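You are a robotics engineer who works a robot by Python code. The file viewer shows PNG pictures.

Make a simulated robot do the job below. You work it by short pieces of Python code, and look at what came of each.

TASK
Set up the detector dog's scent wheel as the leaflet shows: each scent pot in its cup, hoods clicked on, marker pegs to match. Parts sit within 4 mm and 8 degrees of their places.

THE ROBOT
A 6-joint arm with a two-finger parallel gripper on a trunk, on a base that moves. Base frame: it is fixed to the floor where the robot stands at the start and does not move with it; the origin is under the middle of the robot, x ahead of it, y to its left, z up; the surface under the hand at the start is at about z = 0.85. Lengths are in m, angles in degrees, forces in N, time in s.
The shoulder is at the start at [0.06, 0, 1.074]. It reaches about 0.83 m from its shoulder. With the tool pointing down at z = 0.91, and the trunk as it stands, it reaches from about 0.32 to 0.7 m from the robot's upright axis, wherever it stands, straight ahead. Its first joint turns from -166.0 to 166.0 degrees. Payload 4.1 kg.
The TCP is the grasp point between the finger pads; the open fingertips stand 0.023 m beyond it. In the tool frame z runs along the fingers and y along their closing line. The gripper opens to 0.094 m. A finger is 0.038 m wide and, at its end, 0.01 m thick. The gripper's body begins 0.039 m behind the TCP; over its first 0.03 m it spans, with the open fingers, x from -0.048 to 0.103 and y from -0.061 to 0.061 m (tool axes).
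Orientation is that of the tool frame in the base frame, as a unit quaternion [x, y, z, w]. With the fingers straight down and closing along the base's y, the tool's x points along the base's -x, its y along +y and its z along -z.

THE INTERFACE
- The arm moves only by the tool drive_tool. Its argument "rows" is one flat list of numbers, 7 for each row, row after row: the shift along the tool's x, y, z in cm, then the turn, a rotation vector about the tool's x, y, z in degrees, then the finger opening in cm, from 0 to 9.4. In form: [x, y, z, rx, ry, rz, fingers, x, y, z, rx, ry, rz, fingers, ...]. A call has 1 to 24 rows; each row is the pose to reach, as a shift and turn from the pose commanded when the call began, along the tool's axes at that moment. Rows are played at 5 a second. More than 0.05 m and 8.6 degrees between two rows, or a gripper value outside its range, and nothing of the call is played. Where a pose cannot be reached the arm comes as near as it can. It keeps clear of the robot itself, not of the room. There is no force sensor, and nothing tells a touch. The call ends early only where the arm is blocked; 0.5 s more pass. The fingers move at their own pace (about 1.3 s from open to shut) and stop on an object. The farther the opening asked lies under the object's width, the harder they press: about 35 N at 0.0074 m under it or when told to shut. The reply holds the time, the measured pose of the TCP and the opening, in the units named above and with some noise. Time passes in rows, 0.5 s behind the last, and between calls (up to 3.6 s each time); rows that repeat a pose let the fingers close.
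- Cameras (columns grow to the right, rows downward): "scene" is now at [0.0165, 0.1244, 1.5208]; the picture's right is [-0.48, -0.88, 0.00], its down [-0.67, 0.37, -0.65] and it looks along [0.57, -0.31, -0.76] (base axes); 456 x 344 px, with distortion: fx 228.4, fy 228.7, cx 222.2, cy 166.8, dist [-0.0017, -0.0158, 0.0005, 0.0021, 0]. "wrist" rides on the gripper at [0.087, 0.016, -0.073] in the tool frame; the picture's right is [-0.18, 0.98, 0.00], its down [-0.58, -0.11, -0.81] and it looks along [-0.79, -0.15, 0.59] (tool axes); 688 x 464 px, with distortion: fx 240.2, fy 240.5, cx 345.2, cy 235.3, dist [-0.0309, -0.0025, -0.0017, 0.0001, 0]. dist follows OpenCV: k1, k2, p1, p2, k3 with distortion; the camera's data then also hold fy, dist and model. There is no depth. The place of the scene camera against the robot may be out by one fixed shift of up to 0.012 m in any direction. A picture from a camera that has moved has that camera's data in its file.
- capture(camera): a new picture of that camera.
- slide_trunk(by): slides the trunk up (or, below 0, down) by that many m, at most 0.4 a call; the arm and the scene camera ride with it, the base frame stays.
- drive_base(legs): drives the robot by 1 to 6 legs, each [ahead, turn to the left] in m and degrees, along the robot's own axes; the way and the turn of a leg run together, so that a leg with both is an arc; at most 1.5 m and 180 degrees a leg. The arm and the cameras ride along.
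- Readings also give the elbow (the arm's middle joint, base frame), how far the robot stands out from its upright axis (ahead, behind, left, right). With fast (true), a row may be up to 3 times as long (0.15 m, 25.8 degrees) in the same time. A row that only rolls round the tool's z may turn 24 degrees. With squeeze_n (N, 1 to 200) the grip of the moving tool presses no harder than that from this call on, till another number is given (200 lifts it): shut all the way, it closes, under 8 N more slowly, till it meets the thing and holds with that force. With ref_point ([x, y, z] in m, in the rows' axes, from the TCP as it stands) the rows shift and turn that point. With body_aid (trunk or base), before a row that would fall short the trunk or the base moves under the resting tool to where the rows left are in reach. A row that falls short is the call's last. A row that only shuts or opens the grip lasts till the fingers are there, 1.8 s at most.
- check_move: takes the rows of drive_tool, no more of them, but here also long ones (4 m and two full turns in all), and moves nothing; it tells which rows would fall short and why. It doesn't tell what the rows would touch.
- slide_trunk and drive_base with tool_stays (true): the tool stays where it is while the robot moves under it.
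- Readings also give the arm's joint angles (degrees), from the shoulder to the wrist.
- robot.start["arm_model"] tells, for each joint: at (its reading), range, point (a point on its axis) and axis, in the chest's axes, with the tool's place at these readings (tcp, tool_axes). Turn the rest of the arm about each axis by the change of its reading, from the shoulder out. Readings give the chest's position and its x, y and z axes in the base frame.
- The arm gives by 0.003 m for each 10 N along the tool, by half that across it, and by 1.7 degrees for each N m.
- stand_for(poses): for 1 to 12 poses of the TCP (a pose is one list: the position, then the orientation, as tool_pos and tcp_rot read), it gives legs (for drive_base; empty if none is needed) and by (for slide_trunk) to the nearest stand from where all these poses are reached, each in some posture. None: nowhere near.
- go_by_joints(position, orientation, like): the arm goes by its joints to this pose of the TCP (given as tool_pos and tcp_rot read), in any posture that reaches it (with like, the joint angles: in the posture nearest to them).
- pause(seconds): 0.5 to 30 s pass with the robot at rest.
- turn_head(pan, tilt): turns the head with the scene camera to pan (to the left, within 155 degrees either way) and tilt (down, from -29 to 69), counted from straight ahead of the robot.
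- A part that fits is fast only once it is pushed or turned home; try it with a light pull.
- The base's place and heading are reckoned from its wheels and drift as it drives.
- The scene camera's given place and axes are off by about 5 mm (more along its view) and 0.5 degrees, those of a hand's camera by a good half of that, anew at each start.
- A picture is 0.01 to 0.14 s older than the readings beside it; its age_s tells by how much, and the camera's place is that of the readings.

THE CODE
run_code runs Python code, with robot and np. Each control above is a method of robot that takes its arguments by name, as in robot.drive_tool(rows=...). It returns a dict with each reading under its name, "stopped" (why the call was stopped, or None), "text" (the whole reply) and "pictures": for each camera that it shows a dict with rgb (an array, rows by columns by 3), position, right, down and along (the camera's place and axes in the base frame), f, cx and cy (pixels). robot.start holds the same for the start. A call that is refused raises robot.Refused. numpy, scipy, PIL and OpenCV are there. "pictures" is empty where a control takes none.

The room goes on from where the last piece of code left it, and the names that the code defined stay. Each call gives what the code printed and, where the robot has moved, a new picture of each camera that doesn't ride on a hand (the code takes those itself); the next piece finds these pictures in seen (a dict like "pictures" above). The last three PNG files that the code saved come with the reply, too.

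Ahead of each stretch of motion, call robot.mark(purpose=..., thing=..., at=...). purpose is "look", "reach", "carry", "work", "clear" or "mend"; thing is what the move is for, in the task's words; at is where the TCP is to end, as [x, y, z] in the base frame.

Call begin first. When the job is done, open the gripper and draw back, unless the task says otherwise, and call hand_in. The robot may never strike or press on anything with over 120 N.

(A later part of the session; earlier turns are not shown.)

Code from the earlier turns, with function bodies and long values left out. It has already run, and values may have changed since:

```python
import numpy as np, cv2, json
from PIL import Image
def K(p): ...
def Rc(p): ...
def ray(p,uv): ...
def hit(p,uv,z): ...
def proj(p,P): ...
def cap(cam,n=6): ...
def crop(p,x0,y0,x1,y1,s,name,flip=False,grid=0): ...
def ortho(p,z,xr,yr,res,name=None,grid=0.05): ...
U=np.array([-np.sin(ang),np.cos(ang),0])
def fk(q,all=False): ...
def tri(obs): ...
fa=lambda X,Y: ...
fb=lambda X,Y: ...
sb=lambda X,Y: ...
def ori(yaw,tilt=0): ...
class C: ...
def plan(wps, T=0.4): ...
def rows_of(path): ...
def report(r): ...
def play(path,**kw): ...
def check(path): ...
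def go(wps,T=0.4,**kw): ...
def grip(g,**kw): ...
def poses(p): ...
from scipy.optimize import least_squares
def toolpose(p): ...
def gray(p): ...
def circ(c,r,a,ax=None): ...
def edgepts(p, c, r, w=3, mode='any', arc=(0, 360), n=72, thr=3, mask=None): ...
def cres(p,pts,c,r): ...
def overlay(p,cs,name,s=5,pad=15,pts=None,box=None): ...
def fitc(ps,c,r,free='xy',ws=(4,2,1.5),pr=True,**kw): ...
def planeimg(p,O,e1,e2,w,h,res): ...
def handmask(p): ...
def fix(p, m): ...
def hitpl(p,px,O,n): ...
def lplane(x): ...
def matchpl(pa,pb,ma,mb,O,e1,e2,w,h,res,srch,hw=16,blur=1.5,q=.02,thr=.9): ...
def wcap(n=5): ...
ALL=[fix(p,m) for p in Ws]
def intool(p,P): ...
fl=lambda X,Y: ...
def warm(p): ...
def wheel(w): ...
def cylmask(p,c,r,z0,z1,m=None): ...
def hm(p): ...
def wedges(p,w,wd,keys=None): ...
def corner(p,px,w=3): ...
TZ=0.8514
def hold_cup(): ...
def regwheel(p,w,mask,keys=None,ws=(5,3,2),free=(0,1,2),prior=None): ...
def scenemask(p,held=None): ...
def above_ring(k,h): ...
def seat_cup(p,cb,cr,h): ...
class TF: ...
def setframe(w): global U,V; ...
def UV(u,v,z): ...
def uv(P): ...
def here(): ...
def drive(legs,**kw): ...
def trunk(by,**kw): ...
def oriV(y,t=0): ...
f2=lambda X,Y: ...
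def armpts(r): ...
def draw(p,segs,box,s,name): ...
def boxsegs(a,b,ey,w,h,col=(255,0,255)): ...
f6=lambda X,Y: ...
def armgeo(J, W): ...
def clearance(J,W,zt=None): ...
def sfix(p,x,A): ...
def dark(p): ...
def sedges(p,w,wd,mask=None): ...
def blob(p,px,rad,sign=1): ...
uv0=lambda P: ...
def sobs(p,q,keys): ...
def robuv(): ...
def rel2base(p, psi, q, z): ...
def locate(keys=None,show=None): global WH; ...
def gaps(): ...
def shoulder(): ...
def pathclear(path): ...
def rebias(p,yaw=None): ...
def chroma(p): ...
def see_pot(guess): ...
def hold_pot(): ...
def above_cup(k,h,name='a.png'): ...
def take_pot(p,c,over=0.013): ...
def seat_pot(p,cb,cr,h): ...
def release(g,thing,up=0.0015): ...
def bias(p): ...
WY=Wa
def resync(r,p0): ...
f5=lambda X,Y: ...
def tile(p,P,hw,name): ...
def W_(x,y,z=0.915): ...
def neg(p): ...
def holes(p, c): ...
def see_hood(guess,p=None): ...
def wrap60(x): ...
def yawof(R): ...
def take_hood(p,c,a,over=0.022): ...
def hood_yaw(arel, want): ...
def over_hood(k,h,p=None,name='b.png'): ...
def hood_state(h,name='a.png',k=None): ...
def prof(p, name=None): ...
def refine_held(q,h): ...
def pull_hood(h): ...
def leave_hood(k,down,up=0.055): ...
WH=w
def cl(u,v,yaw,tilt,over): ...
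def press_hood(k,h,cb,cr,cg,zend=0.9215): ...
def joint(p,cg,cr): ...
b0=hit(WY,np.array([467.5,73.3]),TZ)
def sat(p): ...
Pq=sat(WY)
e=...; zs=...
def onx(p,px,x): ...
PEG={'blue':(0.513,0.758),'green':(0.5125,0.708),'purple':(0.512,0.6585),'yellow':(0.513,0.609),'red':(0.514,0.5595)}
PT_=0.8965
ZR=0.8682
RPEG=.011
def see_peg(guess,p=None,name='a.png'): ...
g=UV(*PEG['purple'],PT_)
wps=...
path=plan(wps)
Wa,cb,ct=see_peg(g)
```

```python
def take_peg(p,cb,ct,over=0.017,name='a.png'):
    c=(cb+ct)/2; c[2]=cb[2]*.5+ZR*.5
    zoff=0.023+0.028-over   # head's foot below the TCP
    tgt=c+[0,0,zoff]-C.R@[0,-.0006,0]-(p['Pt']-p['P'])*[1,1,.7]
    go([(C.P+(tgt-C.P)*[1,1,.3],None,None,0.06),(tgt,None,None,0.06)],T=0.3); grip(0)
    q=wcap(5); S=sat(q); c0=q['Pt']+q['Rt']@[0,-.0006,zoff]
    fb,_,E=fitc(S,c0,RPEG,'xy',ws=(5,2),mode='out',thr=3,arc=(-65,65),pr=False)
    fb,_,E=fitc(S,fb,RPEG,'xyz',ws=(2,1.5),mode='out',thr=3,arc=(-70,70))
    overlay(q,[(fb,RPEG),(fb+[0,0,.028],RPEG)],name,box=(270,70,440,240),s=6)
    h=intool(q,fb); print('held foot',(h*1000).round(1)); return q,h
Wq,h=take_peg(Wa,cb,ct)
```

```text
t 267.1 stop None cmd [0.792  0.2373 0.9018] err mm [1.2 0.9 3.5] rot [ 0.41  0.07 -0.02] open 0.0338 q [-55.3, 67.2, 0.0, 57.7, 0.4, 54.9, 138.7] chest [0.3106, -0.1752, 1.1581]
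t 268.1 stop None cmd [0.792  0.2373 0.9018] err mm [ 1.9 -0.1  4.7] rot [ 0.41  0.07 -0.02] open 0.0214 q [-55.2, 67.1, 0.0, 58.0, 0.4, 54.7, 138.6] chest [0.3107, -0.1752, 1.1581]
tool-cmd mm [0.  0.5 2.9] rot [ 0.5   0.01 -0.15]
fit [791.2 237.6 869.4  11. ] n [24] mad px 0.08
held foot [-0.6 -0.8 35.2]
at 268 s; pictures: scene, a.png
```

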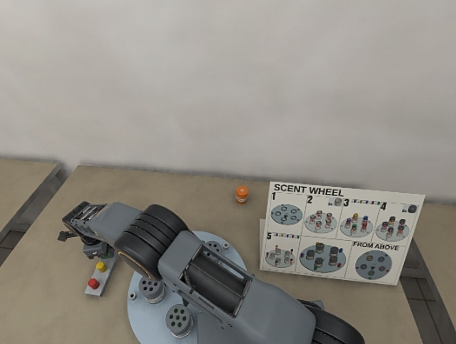

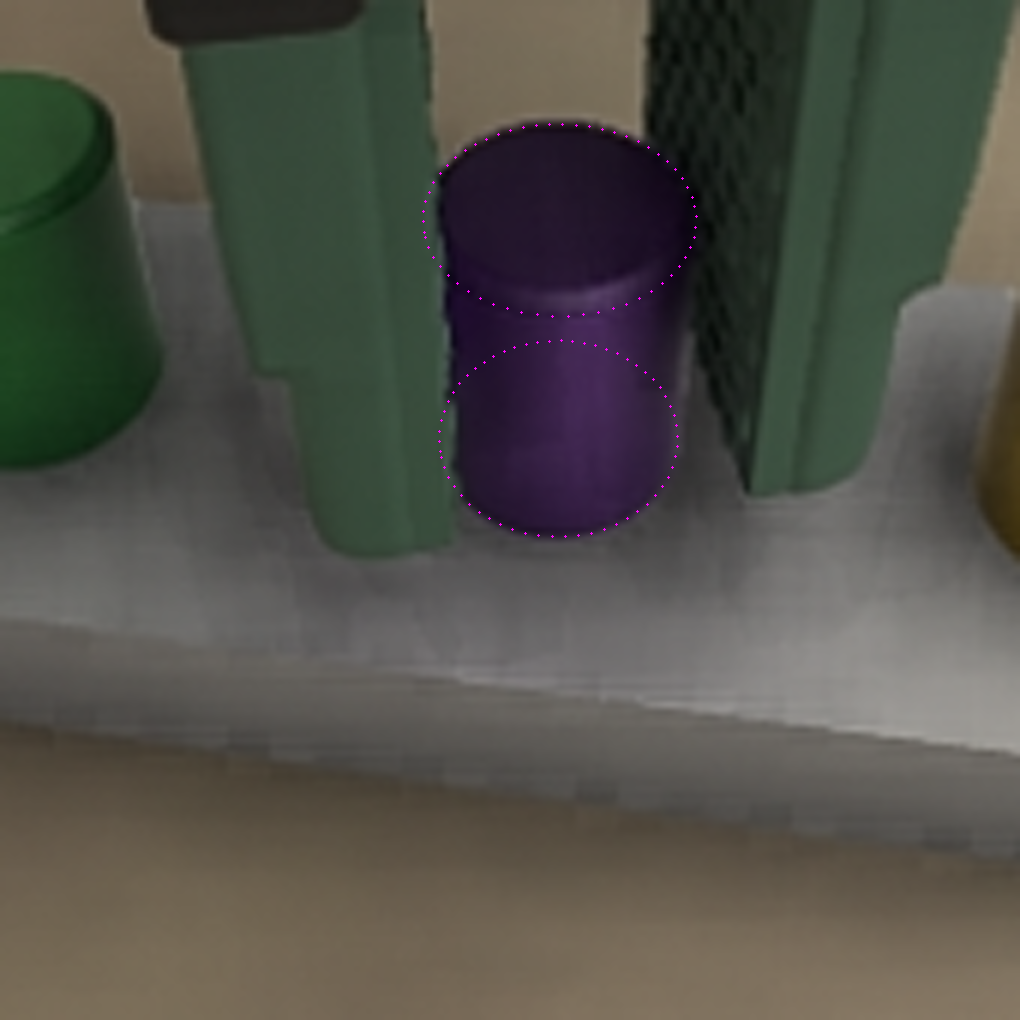

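```python
ZS=0.8992
k=1; sc=wheel(WH)['s%d'%k][0]+[0.001,-0.001,0]; Rp=oriV(-72)
pre=np.r_[sc[:2],ZS+0.025]-Rp@h
robot.mark(purpose='carry',thing='purple marker peg',at=(pre-[0,0,.025]).tolist())
wps=[(C.P+[0,0,.03],None,None,0.07),(C.P+[0,0,.06],None,None,0.14),(UV(0.46,0.62,0.972),None,None,0.18),(pre+[0,0,.008],Rp,None,0.18),(pre,None,None,0.04)]
path=plan(wps); print(np.array([uv(P+R@h) for P,R,g_ in path]).round(3))
play(path)
Wi=wcap(6)
overlay(Wi,[(sc,.009),(Wi['Pt']+Wi['Rt']@h,RPEG)],'a.png',box=(290,60,400,170),s=10)
crop(Wi,290,60,400,170,10,'b.png',flip=True)
```

```text
[[0.513 0.657 0.87 ]
 [0.513 0.657 0.879]
 [0.513 0.657 0.894]
 [0.511 0.655 0.912]
 [0.498 0.646 0.927]
 [0.473 0.628 0.934]
 [0.448 0.607 0.936]
 [0.424 0.583 0.935]
 [0.401 0.559 0.933]
 [0.386 0.543 0.93 ]
 [0.381 0.538 0.926]
 [0.381 0.538 0.924]]
t 270.8 stop None cmd [0.6323 0.1586 0.9594] err mm [-0.  -0.1  2.5] rot [ 0.41  0.07 -0.1 ] open 0.0214 q [-62.7, 35.0, 0.0, 109.9, 0.6, 34.9, 145.9] chest [0.3105, -0.1752, 1.1581]
tool-cmd mm [-0.  -1.3  0.3] rot [ 0.42  0.03 -0.23]
at 271 s; pictures: scene, a.png, b.png
```

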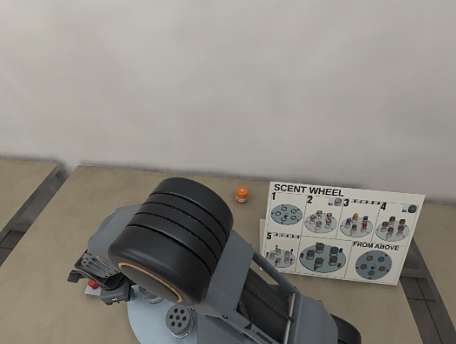

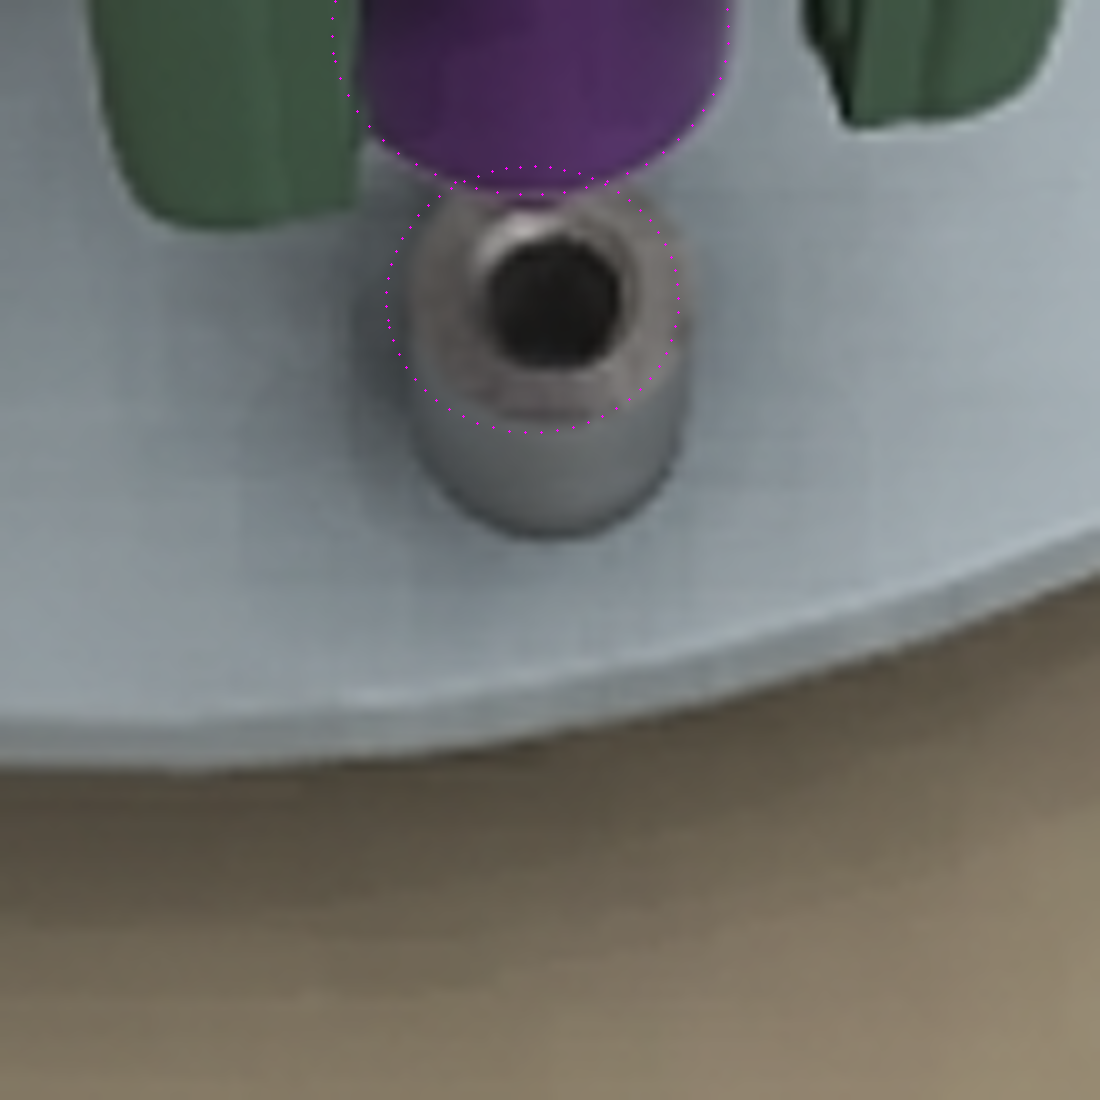

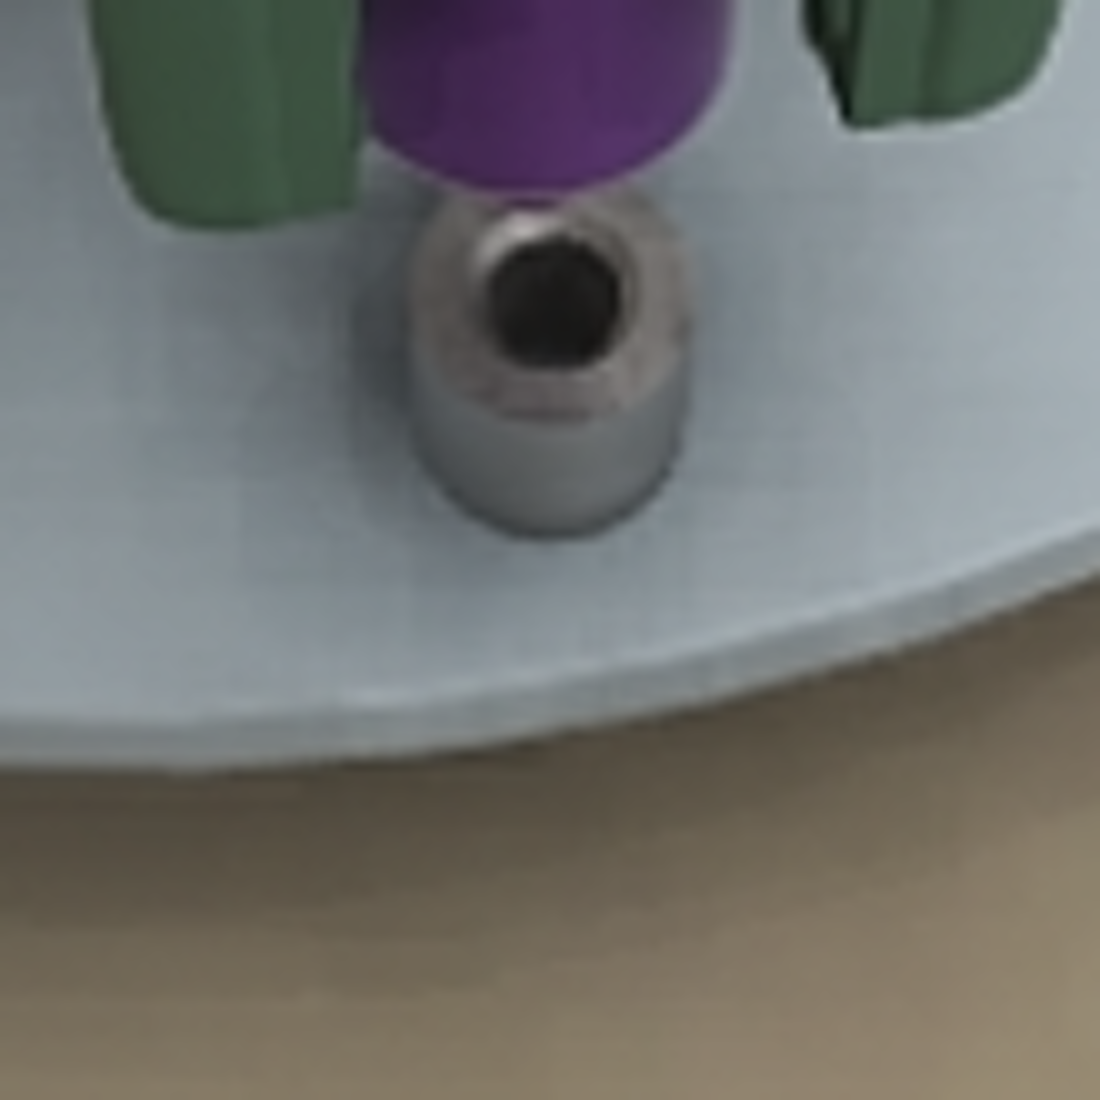

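```python
print(WH)
c1,r1_,E1=fitc(warm(Wi),sc,.009,'xy',ws=(4,2,1.5),mode='out',thr=1.5,arc=(-110,110))
c1b,r1b,E1=fitc(warm(Wi),c1,.009,'xyr',ws=(1.5,),mode='out',thr=1.5,arc=(-110,110))
for zd in (0.8828,0.885,0.887):
    c2,r2_,E2=fitc(Wi,np.r_[c1[:2],zd],.009,'xyr',ws=(3,2,1.5),mode='in',thr=3,arc=(-75,75))
c3,r3_,E3=fitc(Wi,c1-[0,0,.001],.0044,'xyr',ws=(3,2,1.5),mode='in',thr=3,arc=(0,360))
c0=Wi['Pt']+Wi['Rt']@h
fb,_,E=fitc(sat(Wi),c0,RPEG,'xy',ws=(3,1.5),mode='out',thr=3,arc=[(-70,-22),(22,70)])
print(c0,fb)
w=regwheel(Wi,WH,cylmask(Wi,fb,.012,fb[2],fb[2]+.03,scenemask(Wi)))
overlay(Wi,[(c1,.009),(c2,r2_),(c3,r3_),(fb,RPEG)],'a.png',box=(310,100,380,170),s=15)
Image.fromarray(Wi['rgb']).resize((1376,928),Image.LANCZOS).save('b.png')
```

```text
[618.6         -2.3        157.8         98.4980495   30.64187803 899.13251827 161.81360537   9.01232367 899.20537864 179.87447929 882.81687428]
fit [630.1 158.  899.2   9. ] n [39] mad px 0.18
fit [630.1 158.1 899.2   8.9] n [38] mad px 0.11
fit [629.8 156.3 882.8   9.4] n [30] mad px 0.1
fit [630.1 157.5 885.    9.3] n [30] mad px 0.1
fit [630.4 158.6 887.    9.1] n [30] mad px 0.1
fit [630.2 158.4 898.2   4.4] n [72] mad px 0.19
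fit [631.5 157.  924.5  11. ] n [16] mad px 0.07
[0.6314166  0.15706599 0.92446611] [0.63148882 0.15695238 0.92446611]
wheel [617.91  -3.41 157.69] {'s0': 6, 's1': 15, 's2': 15, 'disc': 24} 0.81
at 271 s; pictures: a.png, b.png
```

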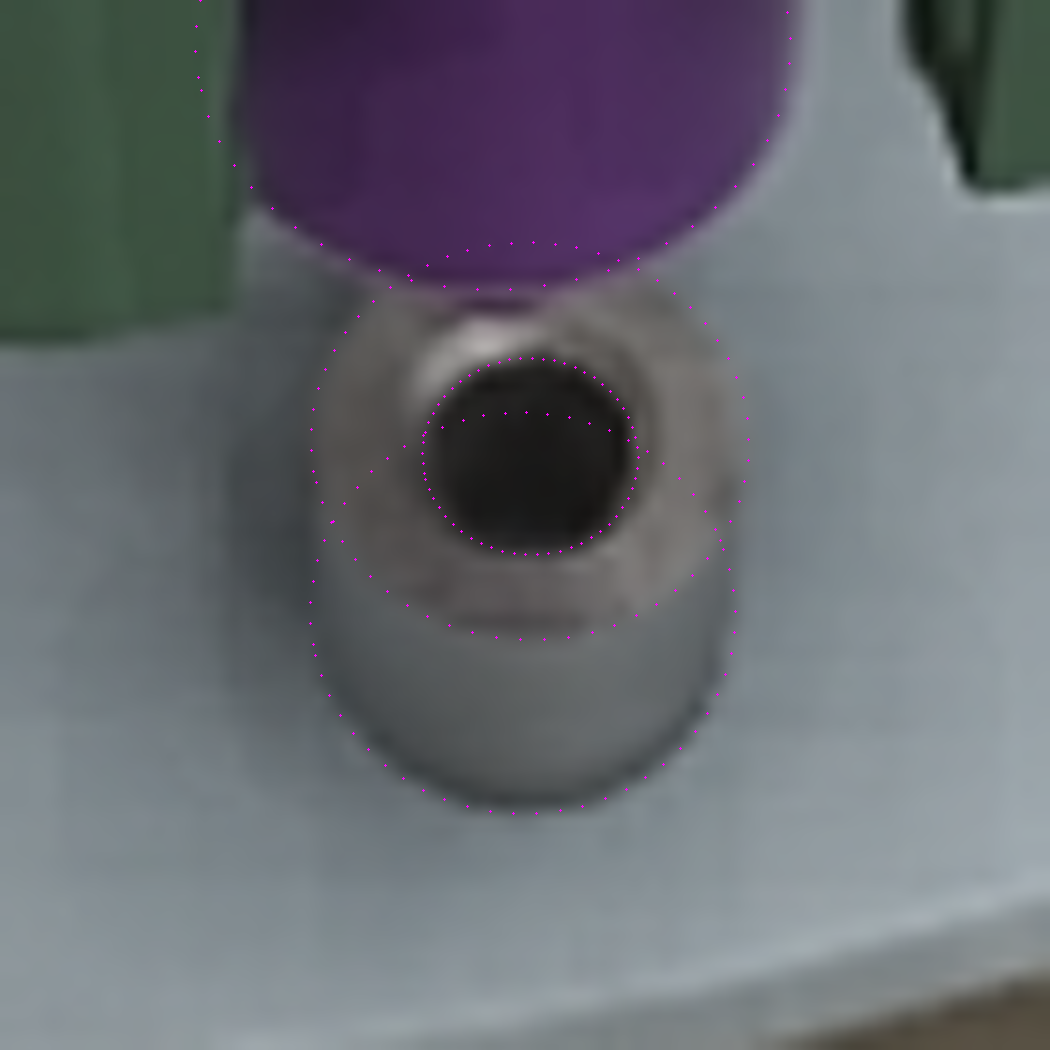

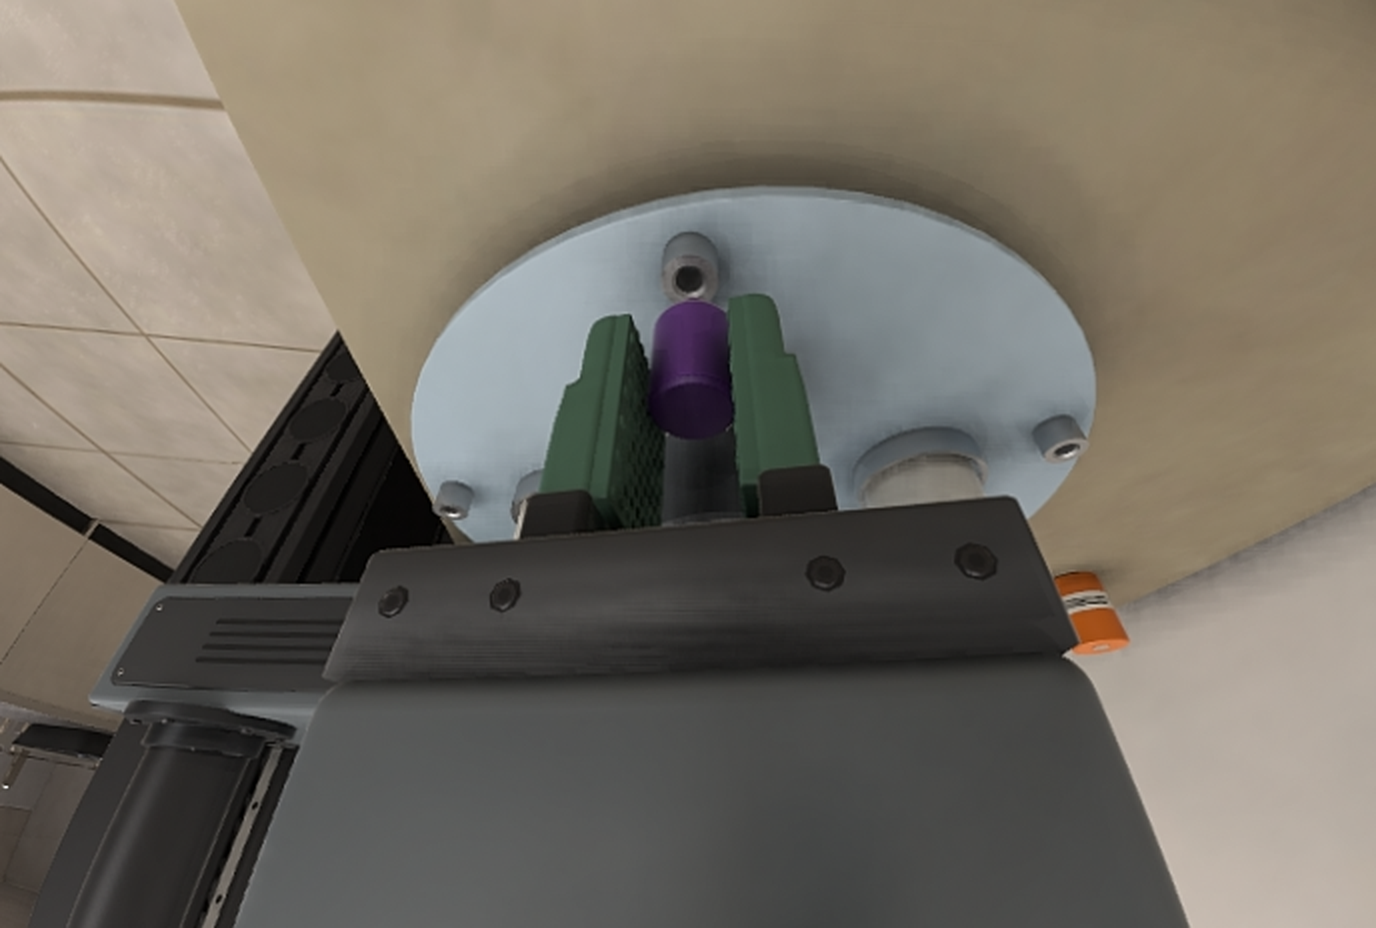

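```python
def sockfit(p,ks,w=None,dz0=0):
    w=(WH if w is None else w).copy(); Wm_=warm(p); dz=dz0; mk=hm(p)
    for wd in (5,3,2,1.5):
        wm=wheel(w); E={k:edgepts(Wm_,wm['s%d'%k][0]+[0,0,dz],.009,wd,mode='out',thr=1.5,arc=a,n=48) for k,a in ks.items()}
        def f(v):
            y=w.copy(); y[:3]+=v[:3]; wm=wheel(y)
            return np.concatenate([cres(p,e,wm['s%d'%k][0]+[0,0,dz+v[3]/1000],.009) for k,e in E.items() if len(e)]+[v*.02])
        s=least_squares(f,np.zeros(4)+1e-3,loss='cauchy',f_scale=max(.3,wd/6)); w[:3]+=s.x[:3]; dz+=s.x[3]/1000
    print('wheel',w[:3].round(2),'dz',round(dz*1000,2),{k:len(e) for k,e in E.items()},np.median(abs(s.fun)).round(2)); return w,dz
w,dz=sockfit(Wi,{0:(0,360),1:(-110,110),2:(0,360)})
print(wheel(w)['s1'][0]*1000)
overlay(Wi,[(wheel(w)['s%d'%i][0]+[0,0,dz],.009) for i in range(3)],'a.png',box=(200,100,560,280),s=4)
```

```text
wheel [616.47  -4.07 157.17] dz -2.89 {0: 43, 1: 27, 2: 31} 0.4
[630.10843132 157.16774976 899.20537864]
at 271 s; pictures: a.png
```

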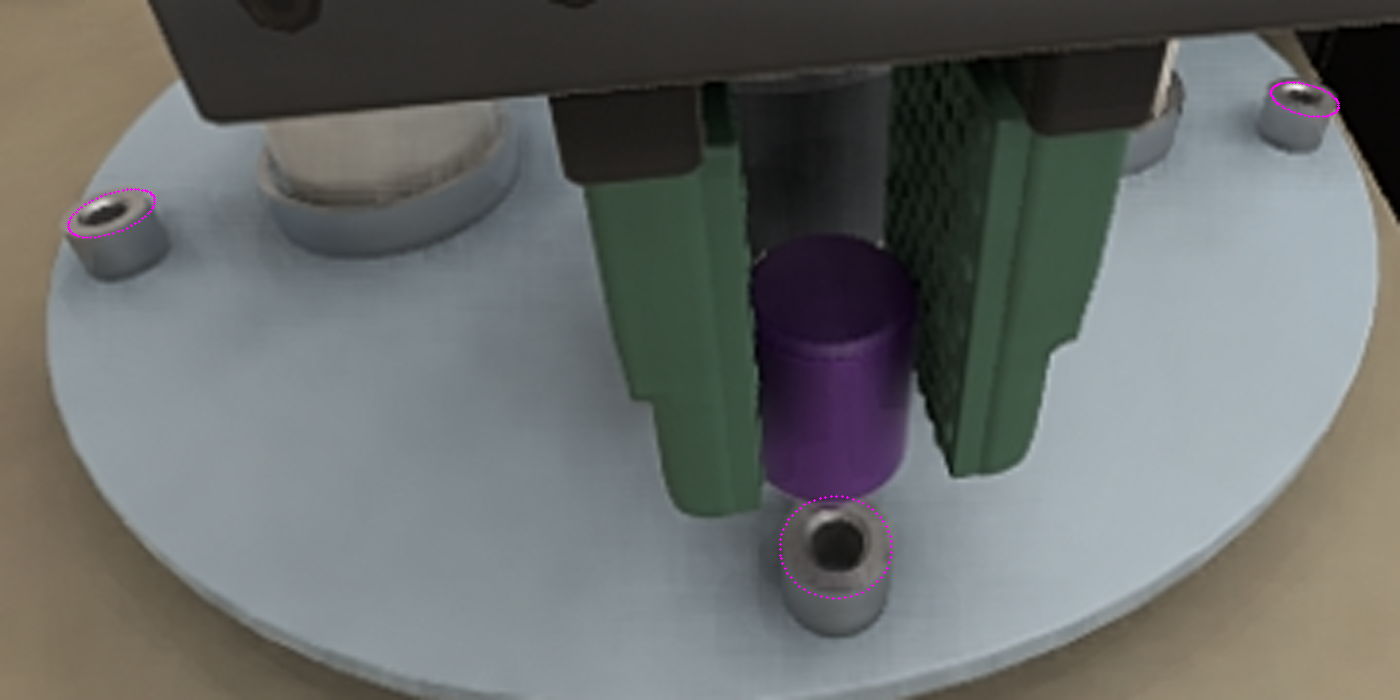

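```python
tg=np.array([.63015,.1575]); d=np.r_[tg-fb[:2],0]; P0=C.P+d; z0=fb[2]+.001
robot.mark(purpose='work',thing='purple marker peg into its socket',at=(P0+[0,0,ZS-z0]).tolist())
go([(P0+[0,0,-.006],None,None,0.04),(P0+[0,0,0.9065-z0],None,None,0.03)],T=0.3)
def peg_state(h,sc,name='a.png'):
    q=wcap(6); c0=q['Pt']+q['Rt']@h
    fb,_,E=fitc(sat(q),c0,RPEG,'xy',ws=(3,1.5),mode='out',thr=3,arc=[(-70,-22),(22,70)],pr=False)
    print('foot z',round(c0[2],4),'cmd',round((C.P+C.R@h)[2],4),'slip',((fb-c0)*1000).round(1))
    try:
        c2,r2_,E2=fitc(q,np.r_[sc[:2],.8865],.0091,'xy',ws=(4,2,1.5),mode='in',thr=3,arc=(-70,70),pr=False); print('peg-socket',((fb-c2)*1000).round(1))
    except Exception as e: print(e)
    crop(q,290,80,400,230,7,name,flip=True); return q
q=peg_state(h,sc)
```

```text
t 272.2 stop None cmd [0.631  0.1591 0.9405] err mm [1.5 1.6 2.1] rot [ 0.41  0.07 -0.02] open 0.0214 q [-63.0, 37.9, 0.0, 109.3, 0.6, 32.5, 146.2] chest [0.3106, -0.1752, 1.1581]
tool-cmd mm [ 1.3  0.7 -0.2] rot [ 0.43 -0.05 -0.24]
foot z 0.905 cmd 0.9052 slip [ 0.1 -0.1  0. ]
peg-socket [-0.1  0.5 18.5]
at 272 s; pictures: scene, a.png
```

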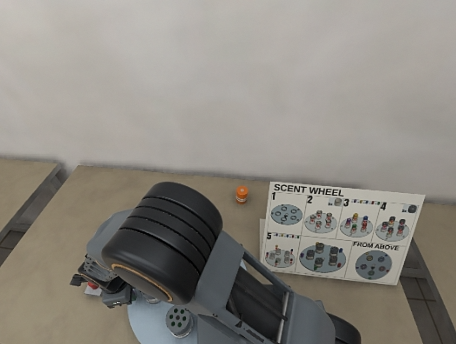

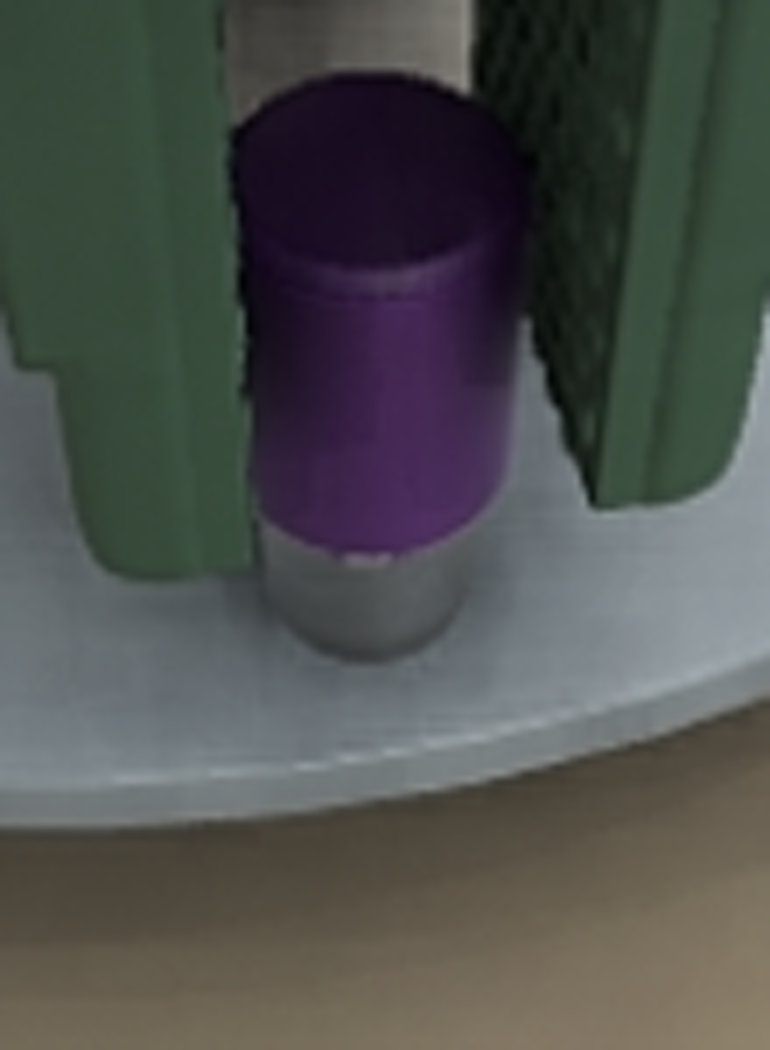

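```python
go([(C.P+[0,0,-.0115],None,None,0.025)],T=0.2)
q=peg_state(h,sc); prof(q)
```

```text
t 273.3 stop None cmd [0.631  0.1591 0.929 ] err mm [1.1 0.5 7.8] rot [ 0.41  0.07 -0.02] open 0.0214 q [-63.0, 38.8, 0.0, 108.9, 0.6, 32.0, 146.1] chest [0.3103, -0.1754, 1.1579]
tool-cmd mm [ 0.9 -0.1  6.8] rot [ 0.5  -0.02 -0.18]
foot z 0.9005 cmd 0.8937 slip [ 0.  -0.1  0. ]
peg-socket [ 0.4  0.4 14. ]
[(118.96, 26), (125.08, 5), (126.88, -7), (139.21, -15), (142.21, 4)]
at 273 s; pictures: scene, a.png
```

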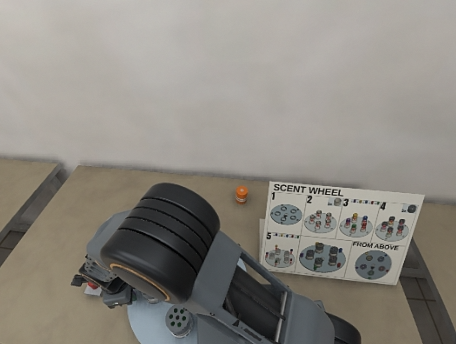

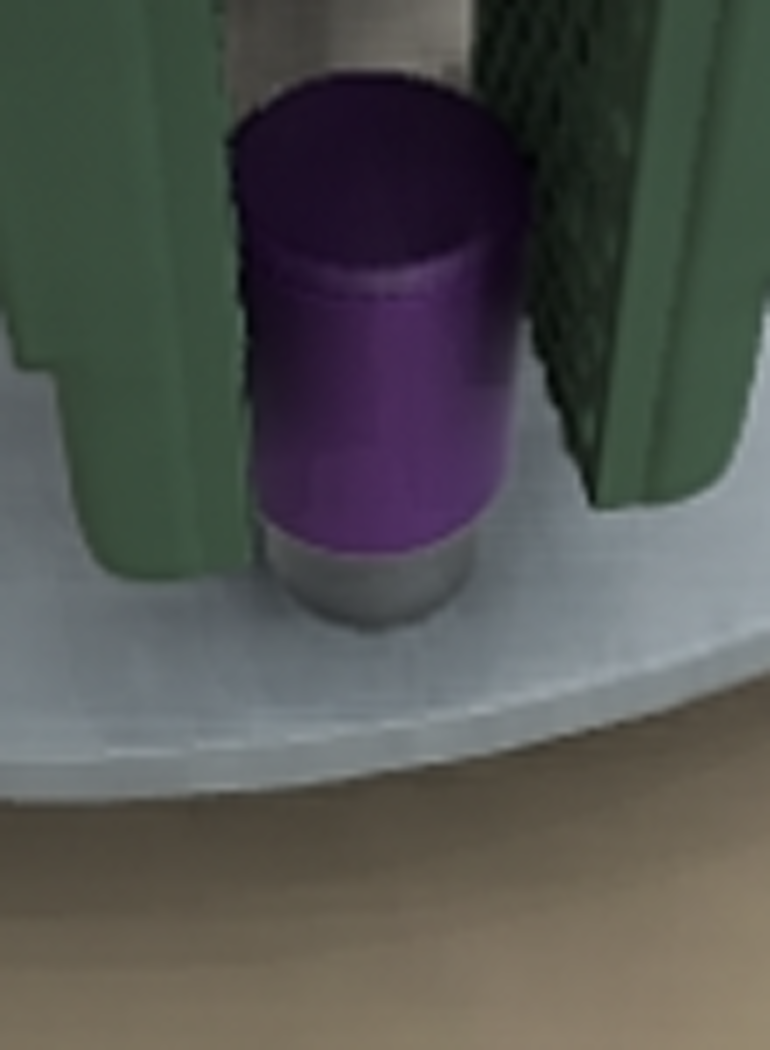

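```python
def gapof(q,h):
    c0=q['Pt']+q['Rt']@h
    fb,_,E=fitc(sat(q),c0,RPEG,'xy',ws=(3,1.5),mode='out',thr=3,arc=(-65,65),pr=False)
    c2,_,E=fitc(q,fb-[0,0,.0135],.009,'z',ws=(3,1.5),mode='in',thr=3,arc=(-45,45),pr=False)
    return round((fb[2]-c2[2])*1000,2)
c2,_,E=fitc(Wi,c1-[0,0,.013],.009,'z',ws=(3,1.5),mode='in',thr=3,arc=(-45,45),pr=False); print('socket height',(c1[2]-c2[2])*1000)
print(gapof(ALL[-2],h),gapof(q,h))
```

```text
socket height 13.7031842408758
18.08 13.37
at 273 s; pictures: none, as the robot has not moved
```

```python
go([(C.P+[0,0,.0098],None,None,0.03)],T=0.2)
q=peg_state(h,sc); print(gapof(q,h))
```

```text
t 274.3 stop None cmd [0.631  0.1591 0.9388] err mm [2.3 0.9 1.2] rot [ 0.41  0.23 -0.02] open 0.0214 q [-63.0, 38.1, 0.0, 109.3, 0.6, 32.4, 146.1] chest [0.3107, -0.1747, 1.1581]
tool-cmd mm [ 2.1  1.3 -0.1] rot [ 0.43 -0.01 -0.23]
foot z 0.9034 cmd 0.9035 slip [ 0.  -0.1  0. ]
peg-socket [ 0.1  0.4 16.9]
16.4
at 274 s; pictures: scene, a.png
```

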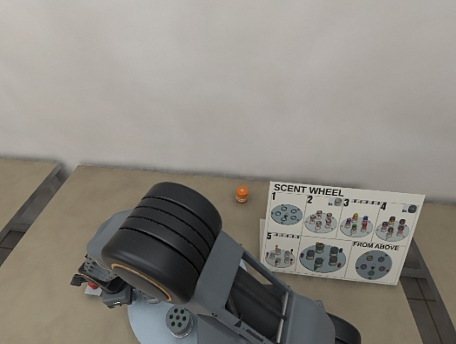

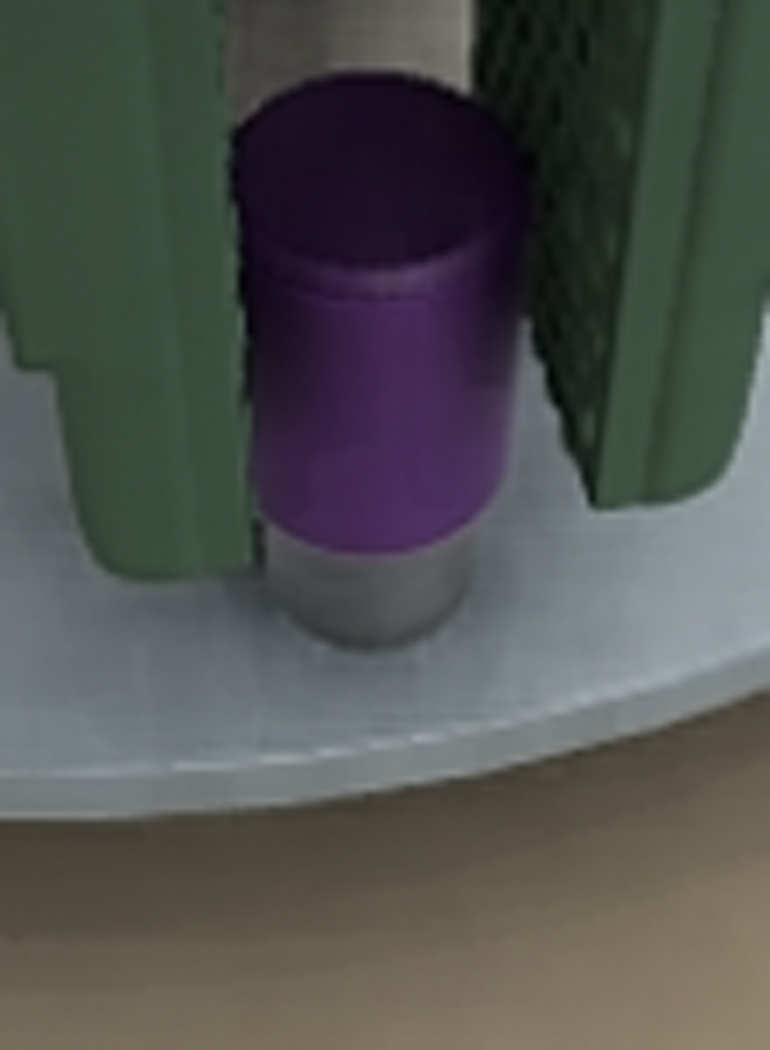

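```python
go([(C.P+[0,0,-.0042],None,None,0.025)],T=0.2)
robot.mark(purpose='clear',thing='purple marker peg',at=(C.P+[0,0,.03]).tolist())
grip(3.4)
q=peg_state(h,sc,'b.png'); print(gapof(q,h))
g=UV(*PEG['yellow'],PT_)
robot.mark(purpose='reach',thing='yellow marker peg',at=(g+[0,0,.005]).tolist())
wps=[(C.P+[0,0,.034],None,None,0.11),(UV(0.43,0.565,0.972),oriV(-79),None,0.18),(g+[0,0,.06]-U*.008,oriV(-92),None,0.18),(g+[0,0,.039],None,None,0.08)]
path=plan(wps); print(np.array([np.r_[uv(P),g_] for P,R,g_ in path]).round(3))
play(path)
Wa,cb,ct=see_peg(g)
```

```text
t 275.0 stop None cmd [0.631  0.1591 0.9346] err mm [1.1 0.9 1.9] rot [ 0.41  0.07 -0.02] open 0.0214 q [-63.0, 38.6, 0.0, 109.2, 0.6, 32.0, 146.1] chest [0.3106, -0.1749, 1.1582]
t 275.7 stop None cmd [0.631  0.1591 0.9346] err mm [1.2 1.2 1.8] rot [ 0.41  0.07 -0.02] open 0.0343 q [-63.0, 38.6, 0.0, 109.1, 0.6, 32.0, 146.2] chest [0.3107, -0.1747, 1.1582]
tool-cmd mm [0.8 0.7 0. ] rot [ 0.37  0.13 -0.15]
foot z 0.8994 cmd 0.8993 slip [-0.  -0.4  0. ]
peg-socket [-0.1 -0.2 12.9]
13.27
[[0.382 0.537 0.94  3.4  ]
 [0.383 0.538 0.955 3.4  ]
 [0.398 0.547 0.968 3.4  ]
 [0.426 0.563 0.97  3.4  ]
 [0.457 0.581 0.966 3.4  ]
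 [0.486 0.598 0.96  3.4  ]
 [0.505 0.607 0.95  3.4  ]
 [0.511 0.609 0.939 3.4  ]
 [0.513 0.609 0.936 3.4  ]]
t 278.0 stop None cmd [0.7467 0.2543 0.9355] err mm [3.5 0.5 3.1] rot [ 0.16 -0.03 -0.13] open 0.0343 q [-59.7, 59.5, 0.0, 66.6, 0.1, 53.8, 163.3] chest [0.3107, -0.1747, 1.1582]
tool-cmd mm [ 1.6 -0.2  2.1] rot [ 0.24 -0.17 -0.15]
fit [747.9 257.2 872.8  11. ] n [32] mad px 0.02
fit [745.6 254.1 894.8  11. ] n [32] mad px 0.1
peg uv [0.5162 0.6089 0.8728] [0.5124 0.608  0.8948] in tool [ 2.3 -1.8 64.9]
at 278 s; pictures: scene, b.png, a.png
```

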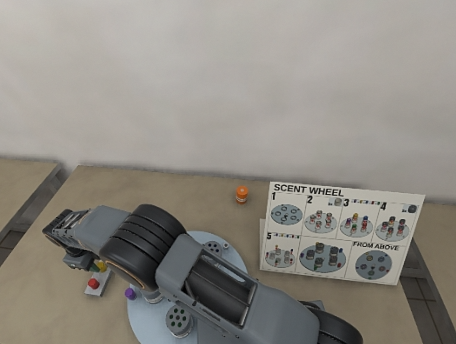

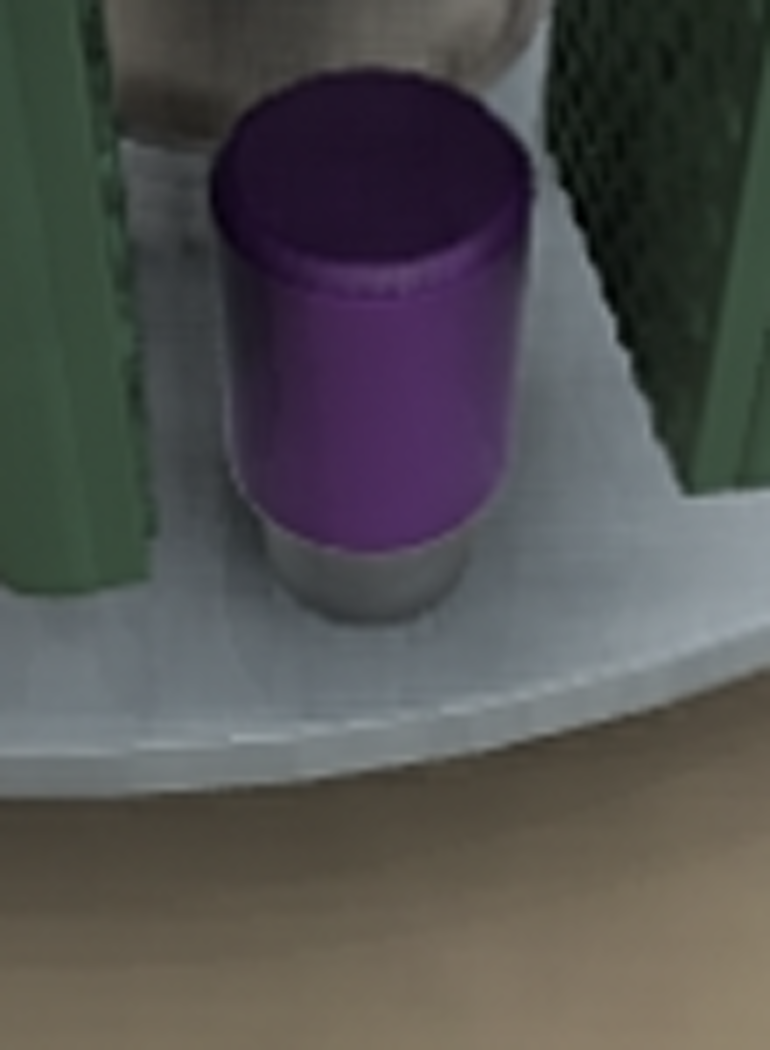

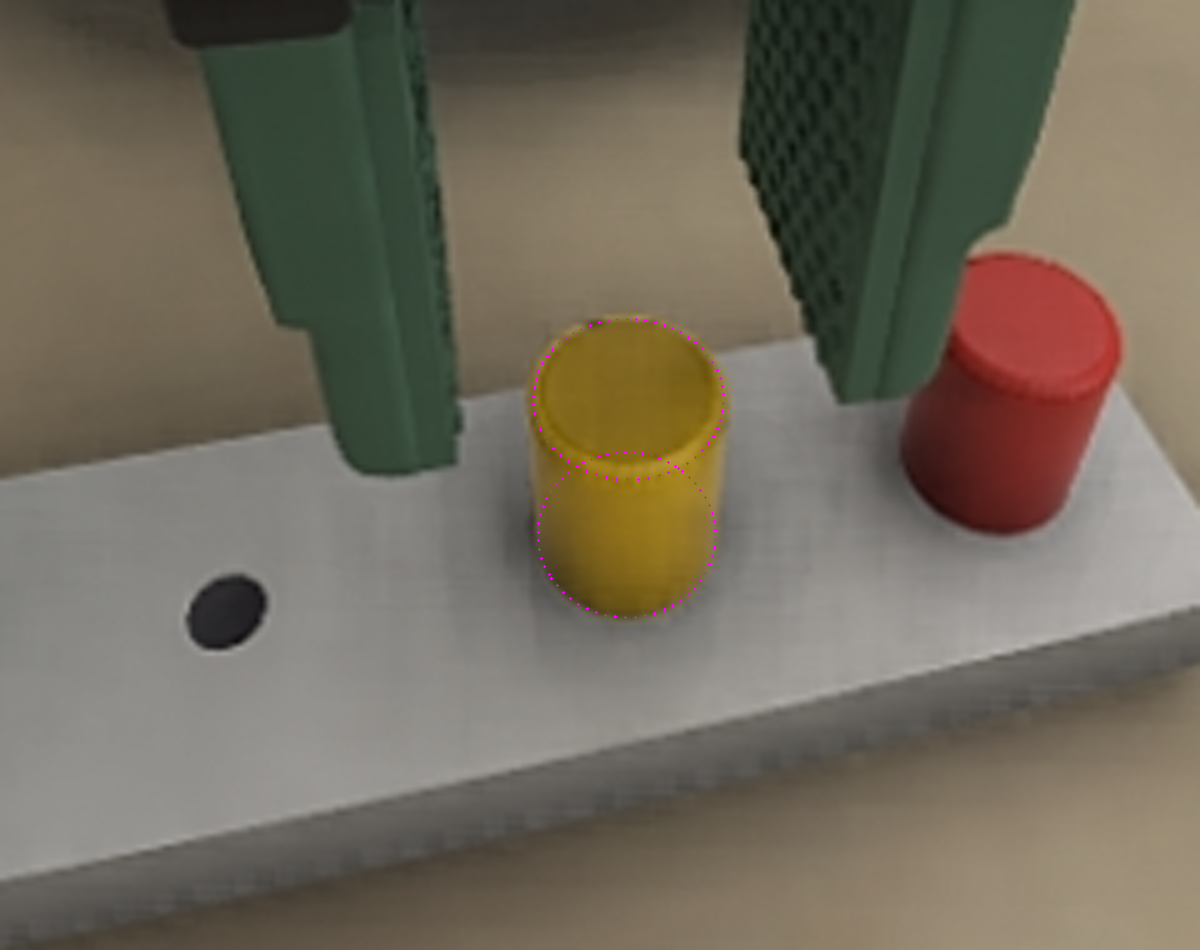

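```python
HP=.0275
def cylfit(p,c,zprior=1.0,arcb=(-80,80),arct=(100,260),ws=(4,2,1.5)):
    S=sat(p); x=np.r_[c,RPEG]; z0=c[2]
    for w in ws:
        Eb=edgepts(S,x[:3],x[3],w,mode='out',thr=3,arc=arcb); Et=edgepts(S,x[:3]+[0,0,HP],x[3],w,mode='out',thr=3,arc=arct)
        def f(v):
            y=x+v/1000; return np.r_[cres(p,Eb,y[:3],y[3]),cres(p,Et,y[:3]+[0,0,HP],y[3]),(y[2]-z0)*1000*zprior,(y[3]-RPEG)*3000]
        s=least_squares(f,np.zeros(4)+1e-3,loss='soft_l1',f_scale=.4); x=x+s.x/1000
    print('cyl',(x*1000).round(2),len(Eb),len(Et),np.median(abs(s.fun)).round(2),'in tool',(intool(p,x[:3])*1000).round(1)); return x[:3]
def see_peg(guess,p=None,name='a.png'):
    p=p or wcap(6); g=np.r_[guess[:2],ZR+.0005]
    cb,_,E=fitc(sat(p),g,RPEG,'xy',ws=(10,5,2),mode='out',thr=3,arc=(-75,75),pr=False)
    cb=cylfit(p,cb,.3); print(uv(cb)); overlay(p,[(cb,RPEG),(cb+[0,0,HP],RPEG)],name,box=(230,50,470,240),s=5); return p,cb
def take_peg(p,c,over=0.017,name='a.png'):
    zoff=0.023+0.028-over
    tgt=np.r_[c[:2],c[2]*.5+ZR*.5+zoff]-C.R@[0,-.0006,0]-(p['Pt']-p['P'])*[1,1,.7]
    go([(C.P+(tgt-C.P)*[1,1,.3],None,None,0.06),(tgt,None,None,0.06)],T=0.3); grip(0)
    q=wcap(5); fb=heldfit(q,np.array([0,-.0007,zoff+.001]))
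    overlay(q,[(fb,RPEG),(fb+[0,0,HP],RPEG)],name,box=(270,70,440,240),s=6)
    return q,intool(q,fb)
def heldfit(q,h):
    c0=q['Pt']+q['Rt']@h
    fb,_,E=fitc(sat(q),c0,RPEG,'xy',ws=(5,2),mode='out',thr=3,arc=(-65,65),pr=False)
    return cylfit(q,fb,.3,arcb=(-65,65),arct=(135,225),ws=(2,1.5))
print(intool(Wq,heldfit(Wq,h)), h)
Wa,cb=see_peg(g,Wa,'b.png')
Wq,h=take_peg(Wa,cb)
```

```text
cyl [791.21 237.76 869.73  10.99] 23 18 0.09 in tool [-0.4 -0.8 34.9]
[-0.00036473 -0.00081901  0.03493144] [-0.00055036 -0.00083738  0.03521801]
cyl [747.02 256.04 870.01  11.08] 32 32 0.1 in tool [ 0.9 -2.1 67.6]
[0.5147 0.6086 0.87  ]
t 279.4 stop None cmd [0.7459 0.256  0.9016] err mm [ 1.4 -1.3  1.4] rot [ 0.16 -0.03 -0.13] open 0.0343 q [-59.8, 63.7, 0.0, 65.2, 0.1, 51.0, 163.4] chest [0.3107, -0.1747, 1.1582]
t 280.4 stop None cmd [0.7459 0.256  0.9016] err mm [ 1.6 -1.1  1.4] rot [ 0.16 -0.03 -0.13] open 0.0216 q [-59.8, 63.7, 0.0, 65.1, 0.1, 51.0, 163.4] chest [0.3107, -0.1747, 1.1582]
tool-cmd mm [-0.3  0.7  0.6] rot [ 0.27 -0.08 -0.24]
cyl [745.38 257.94 869.83  11.02] 25 18 0.17 in tool [ 0.9 -0.8 32.4]
at 280 s; pictures: scene, b.png, a.png
```

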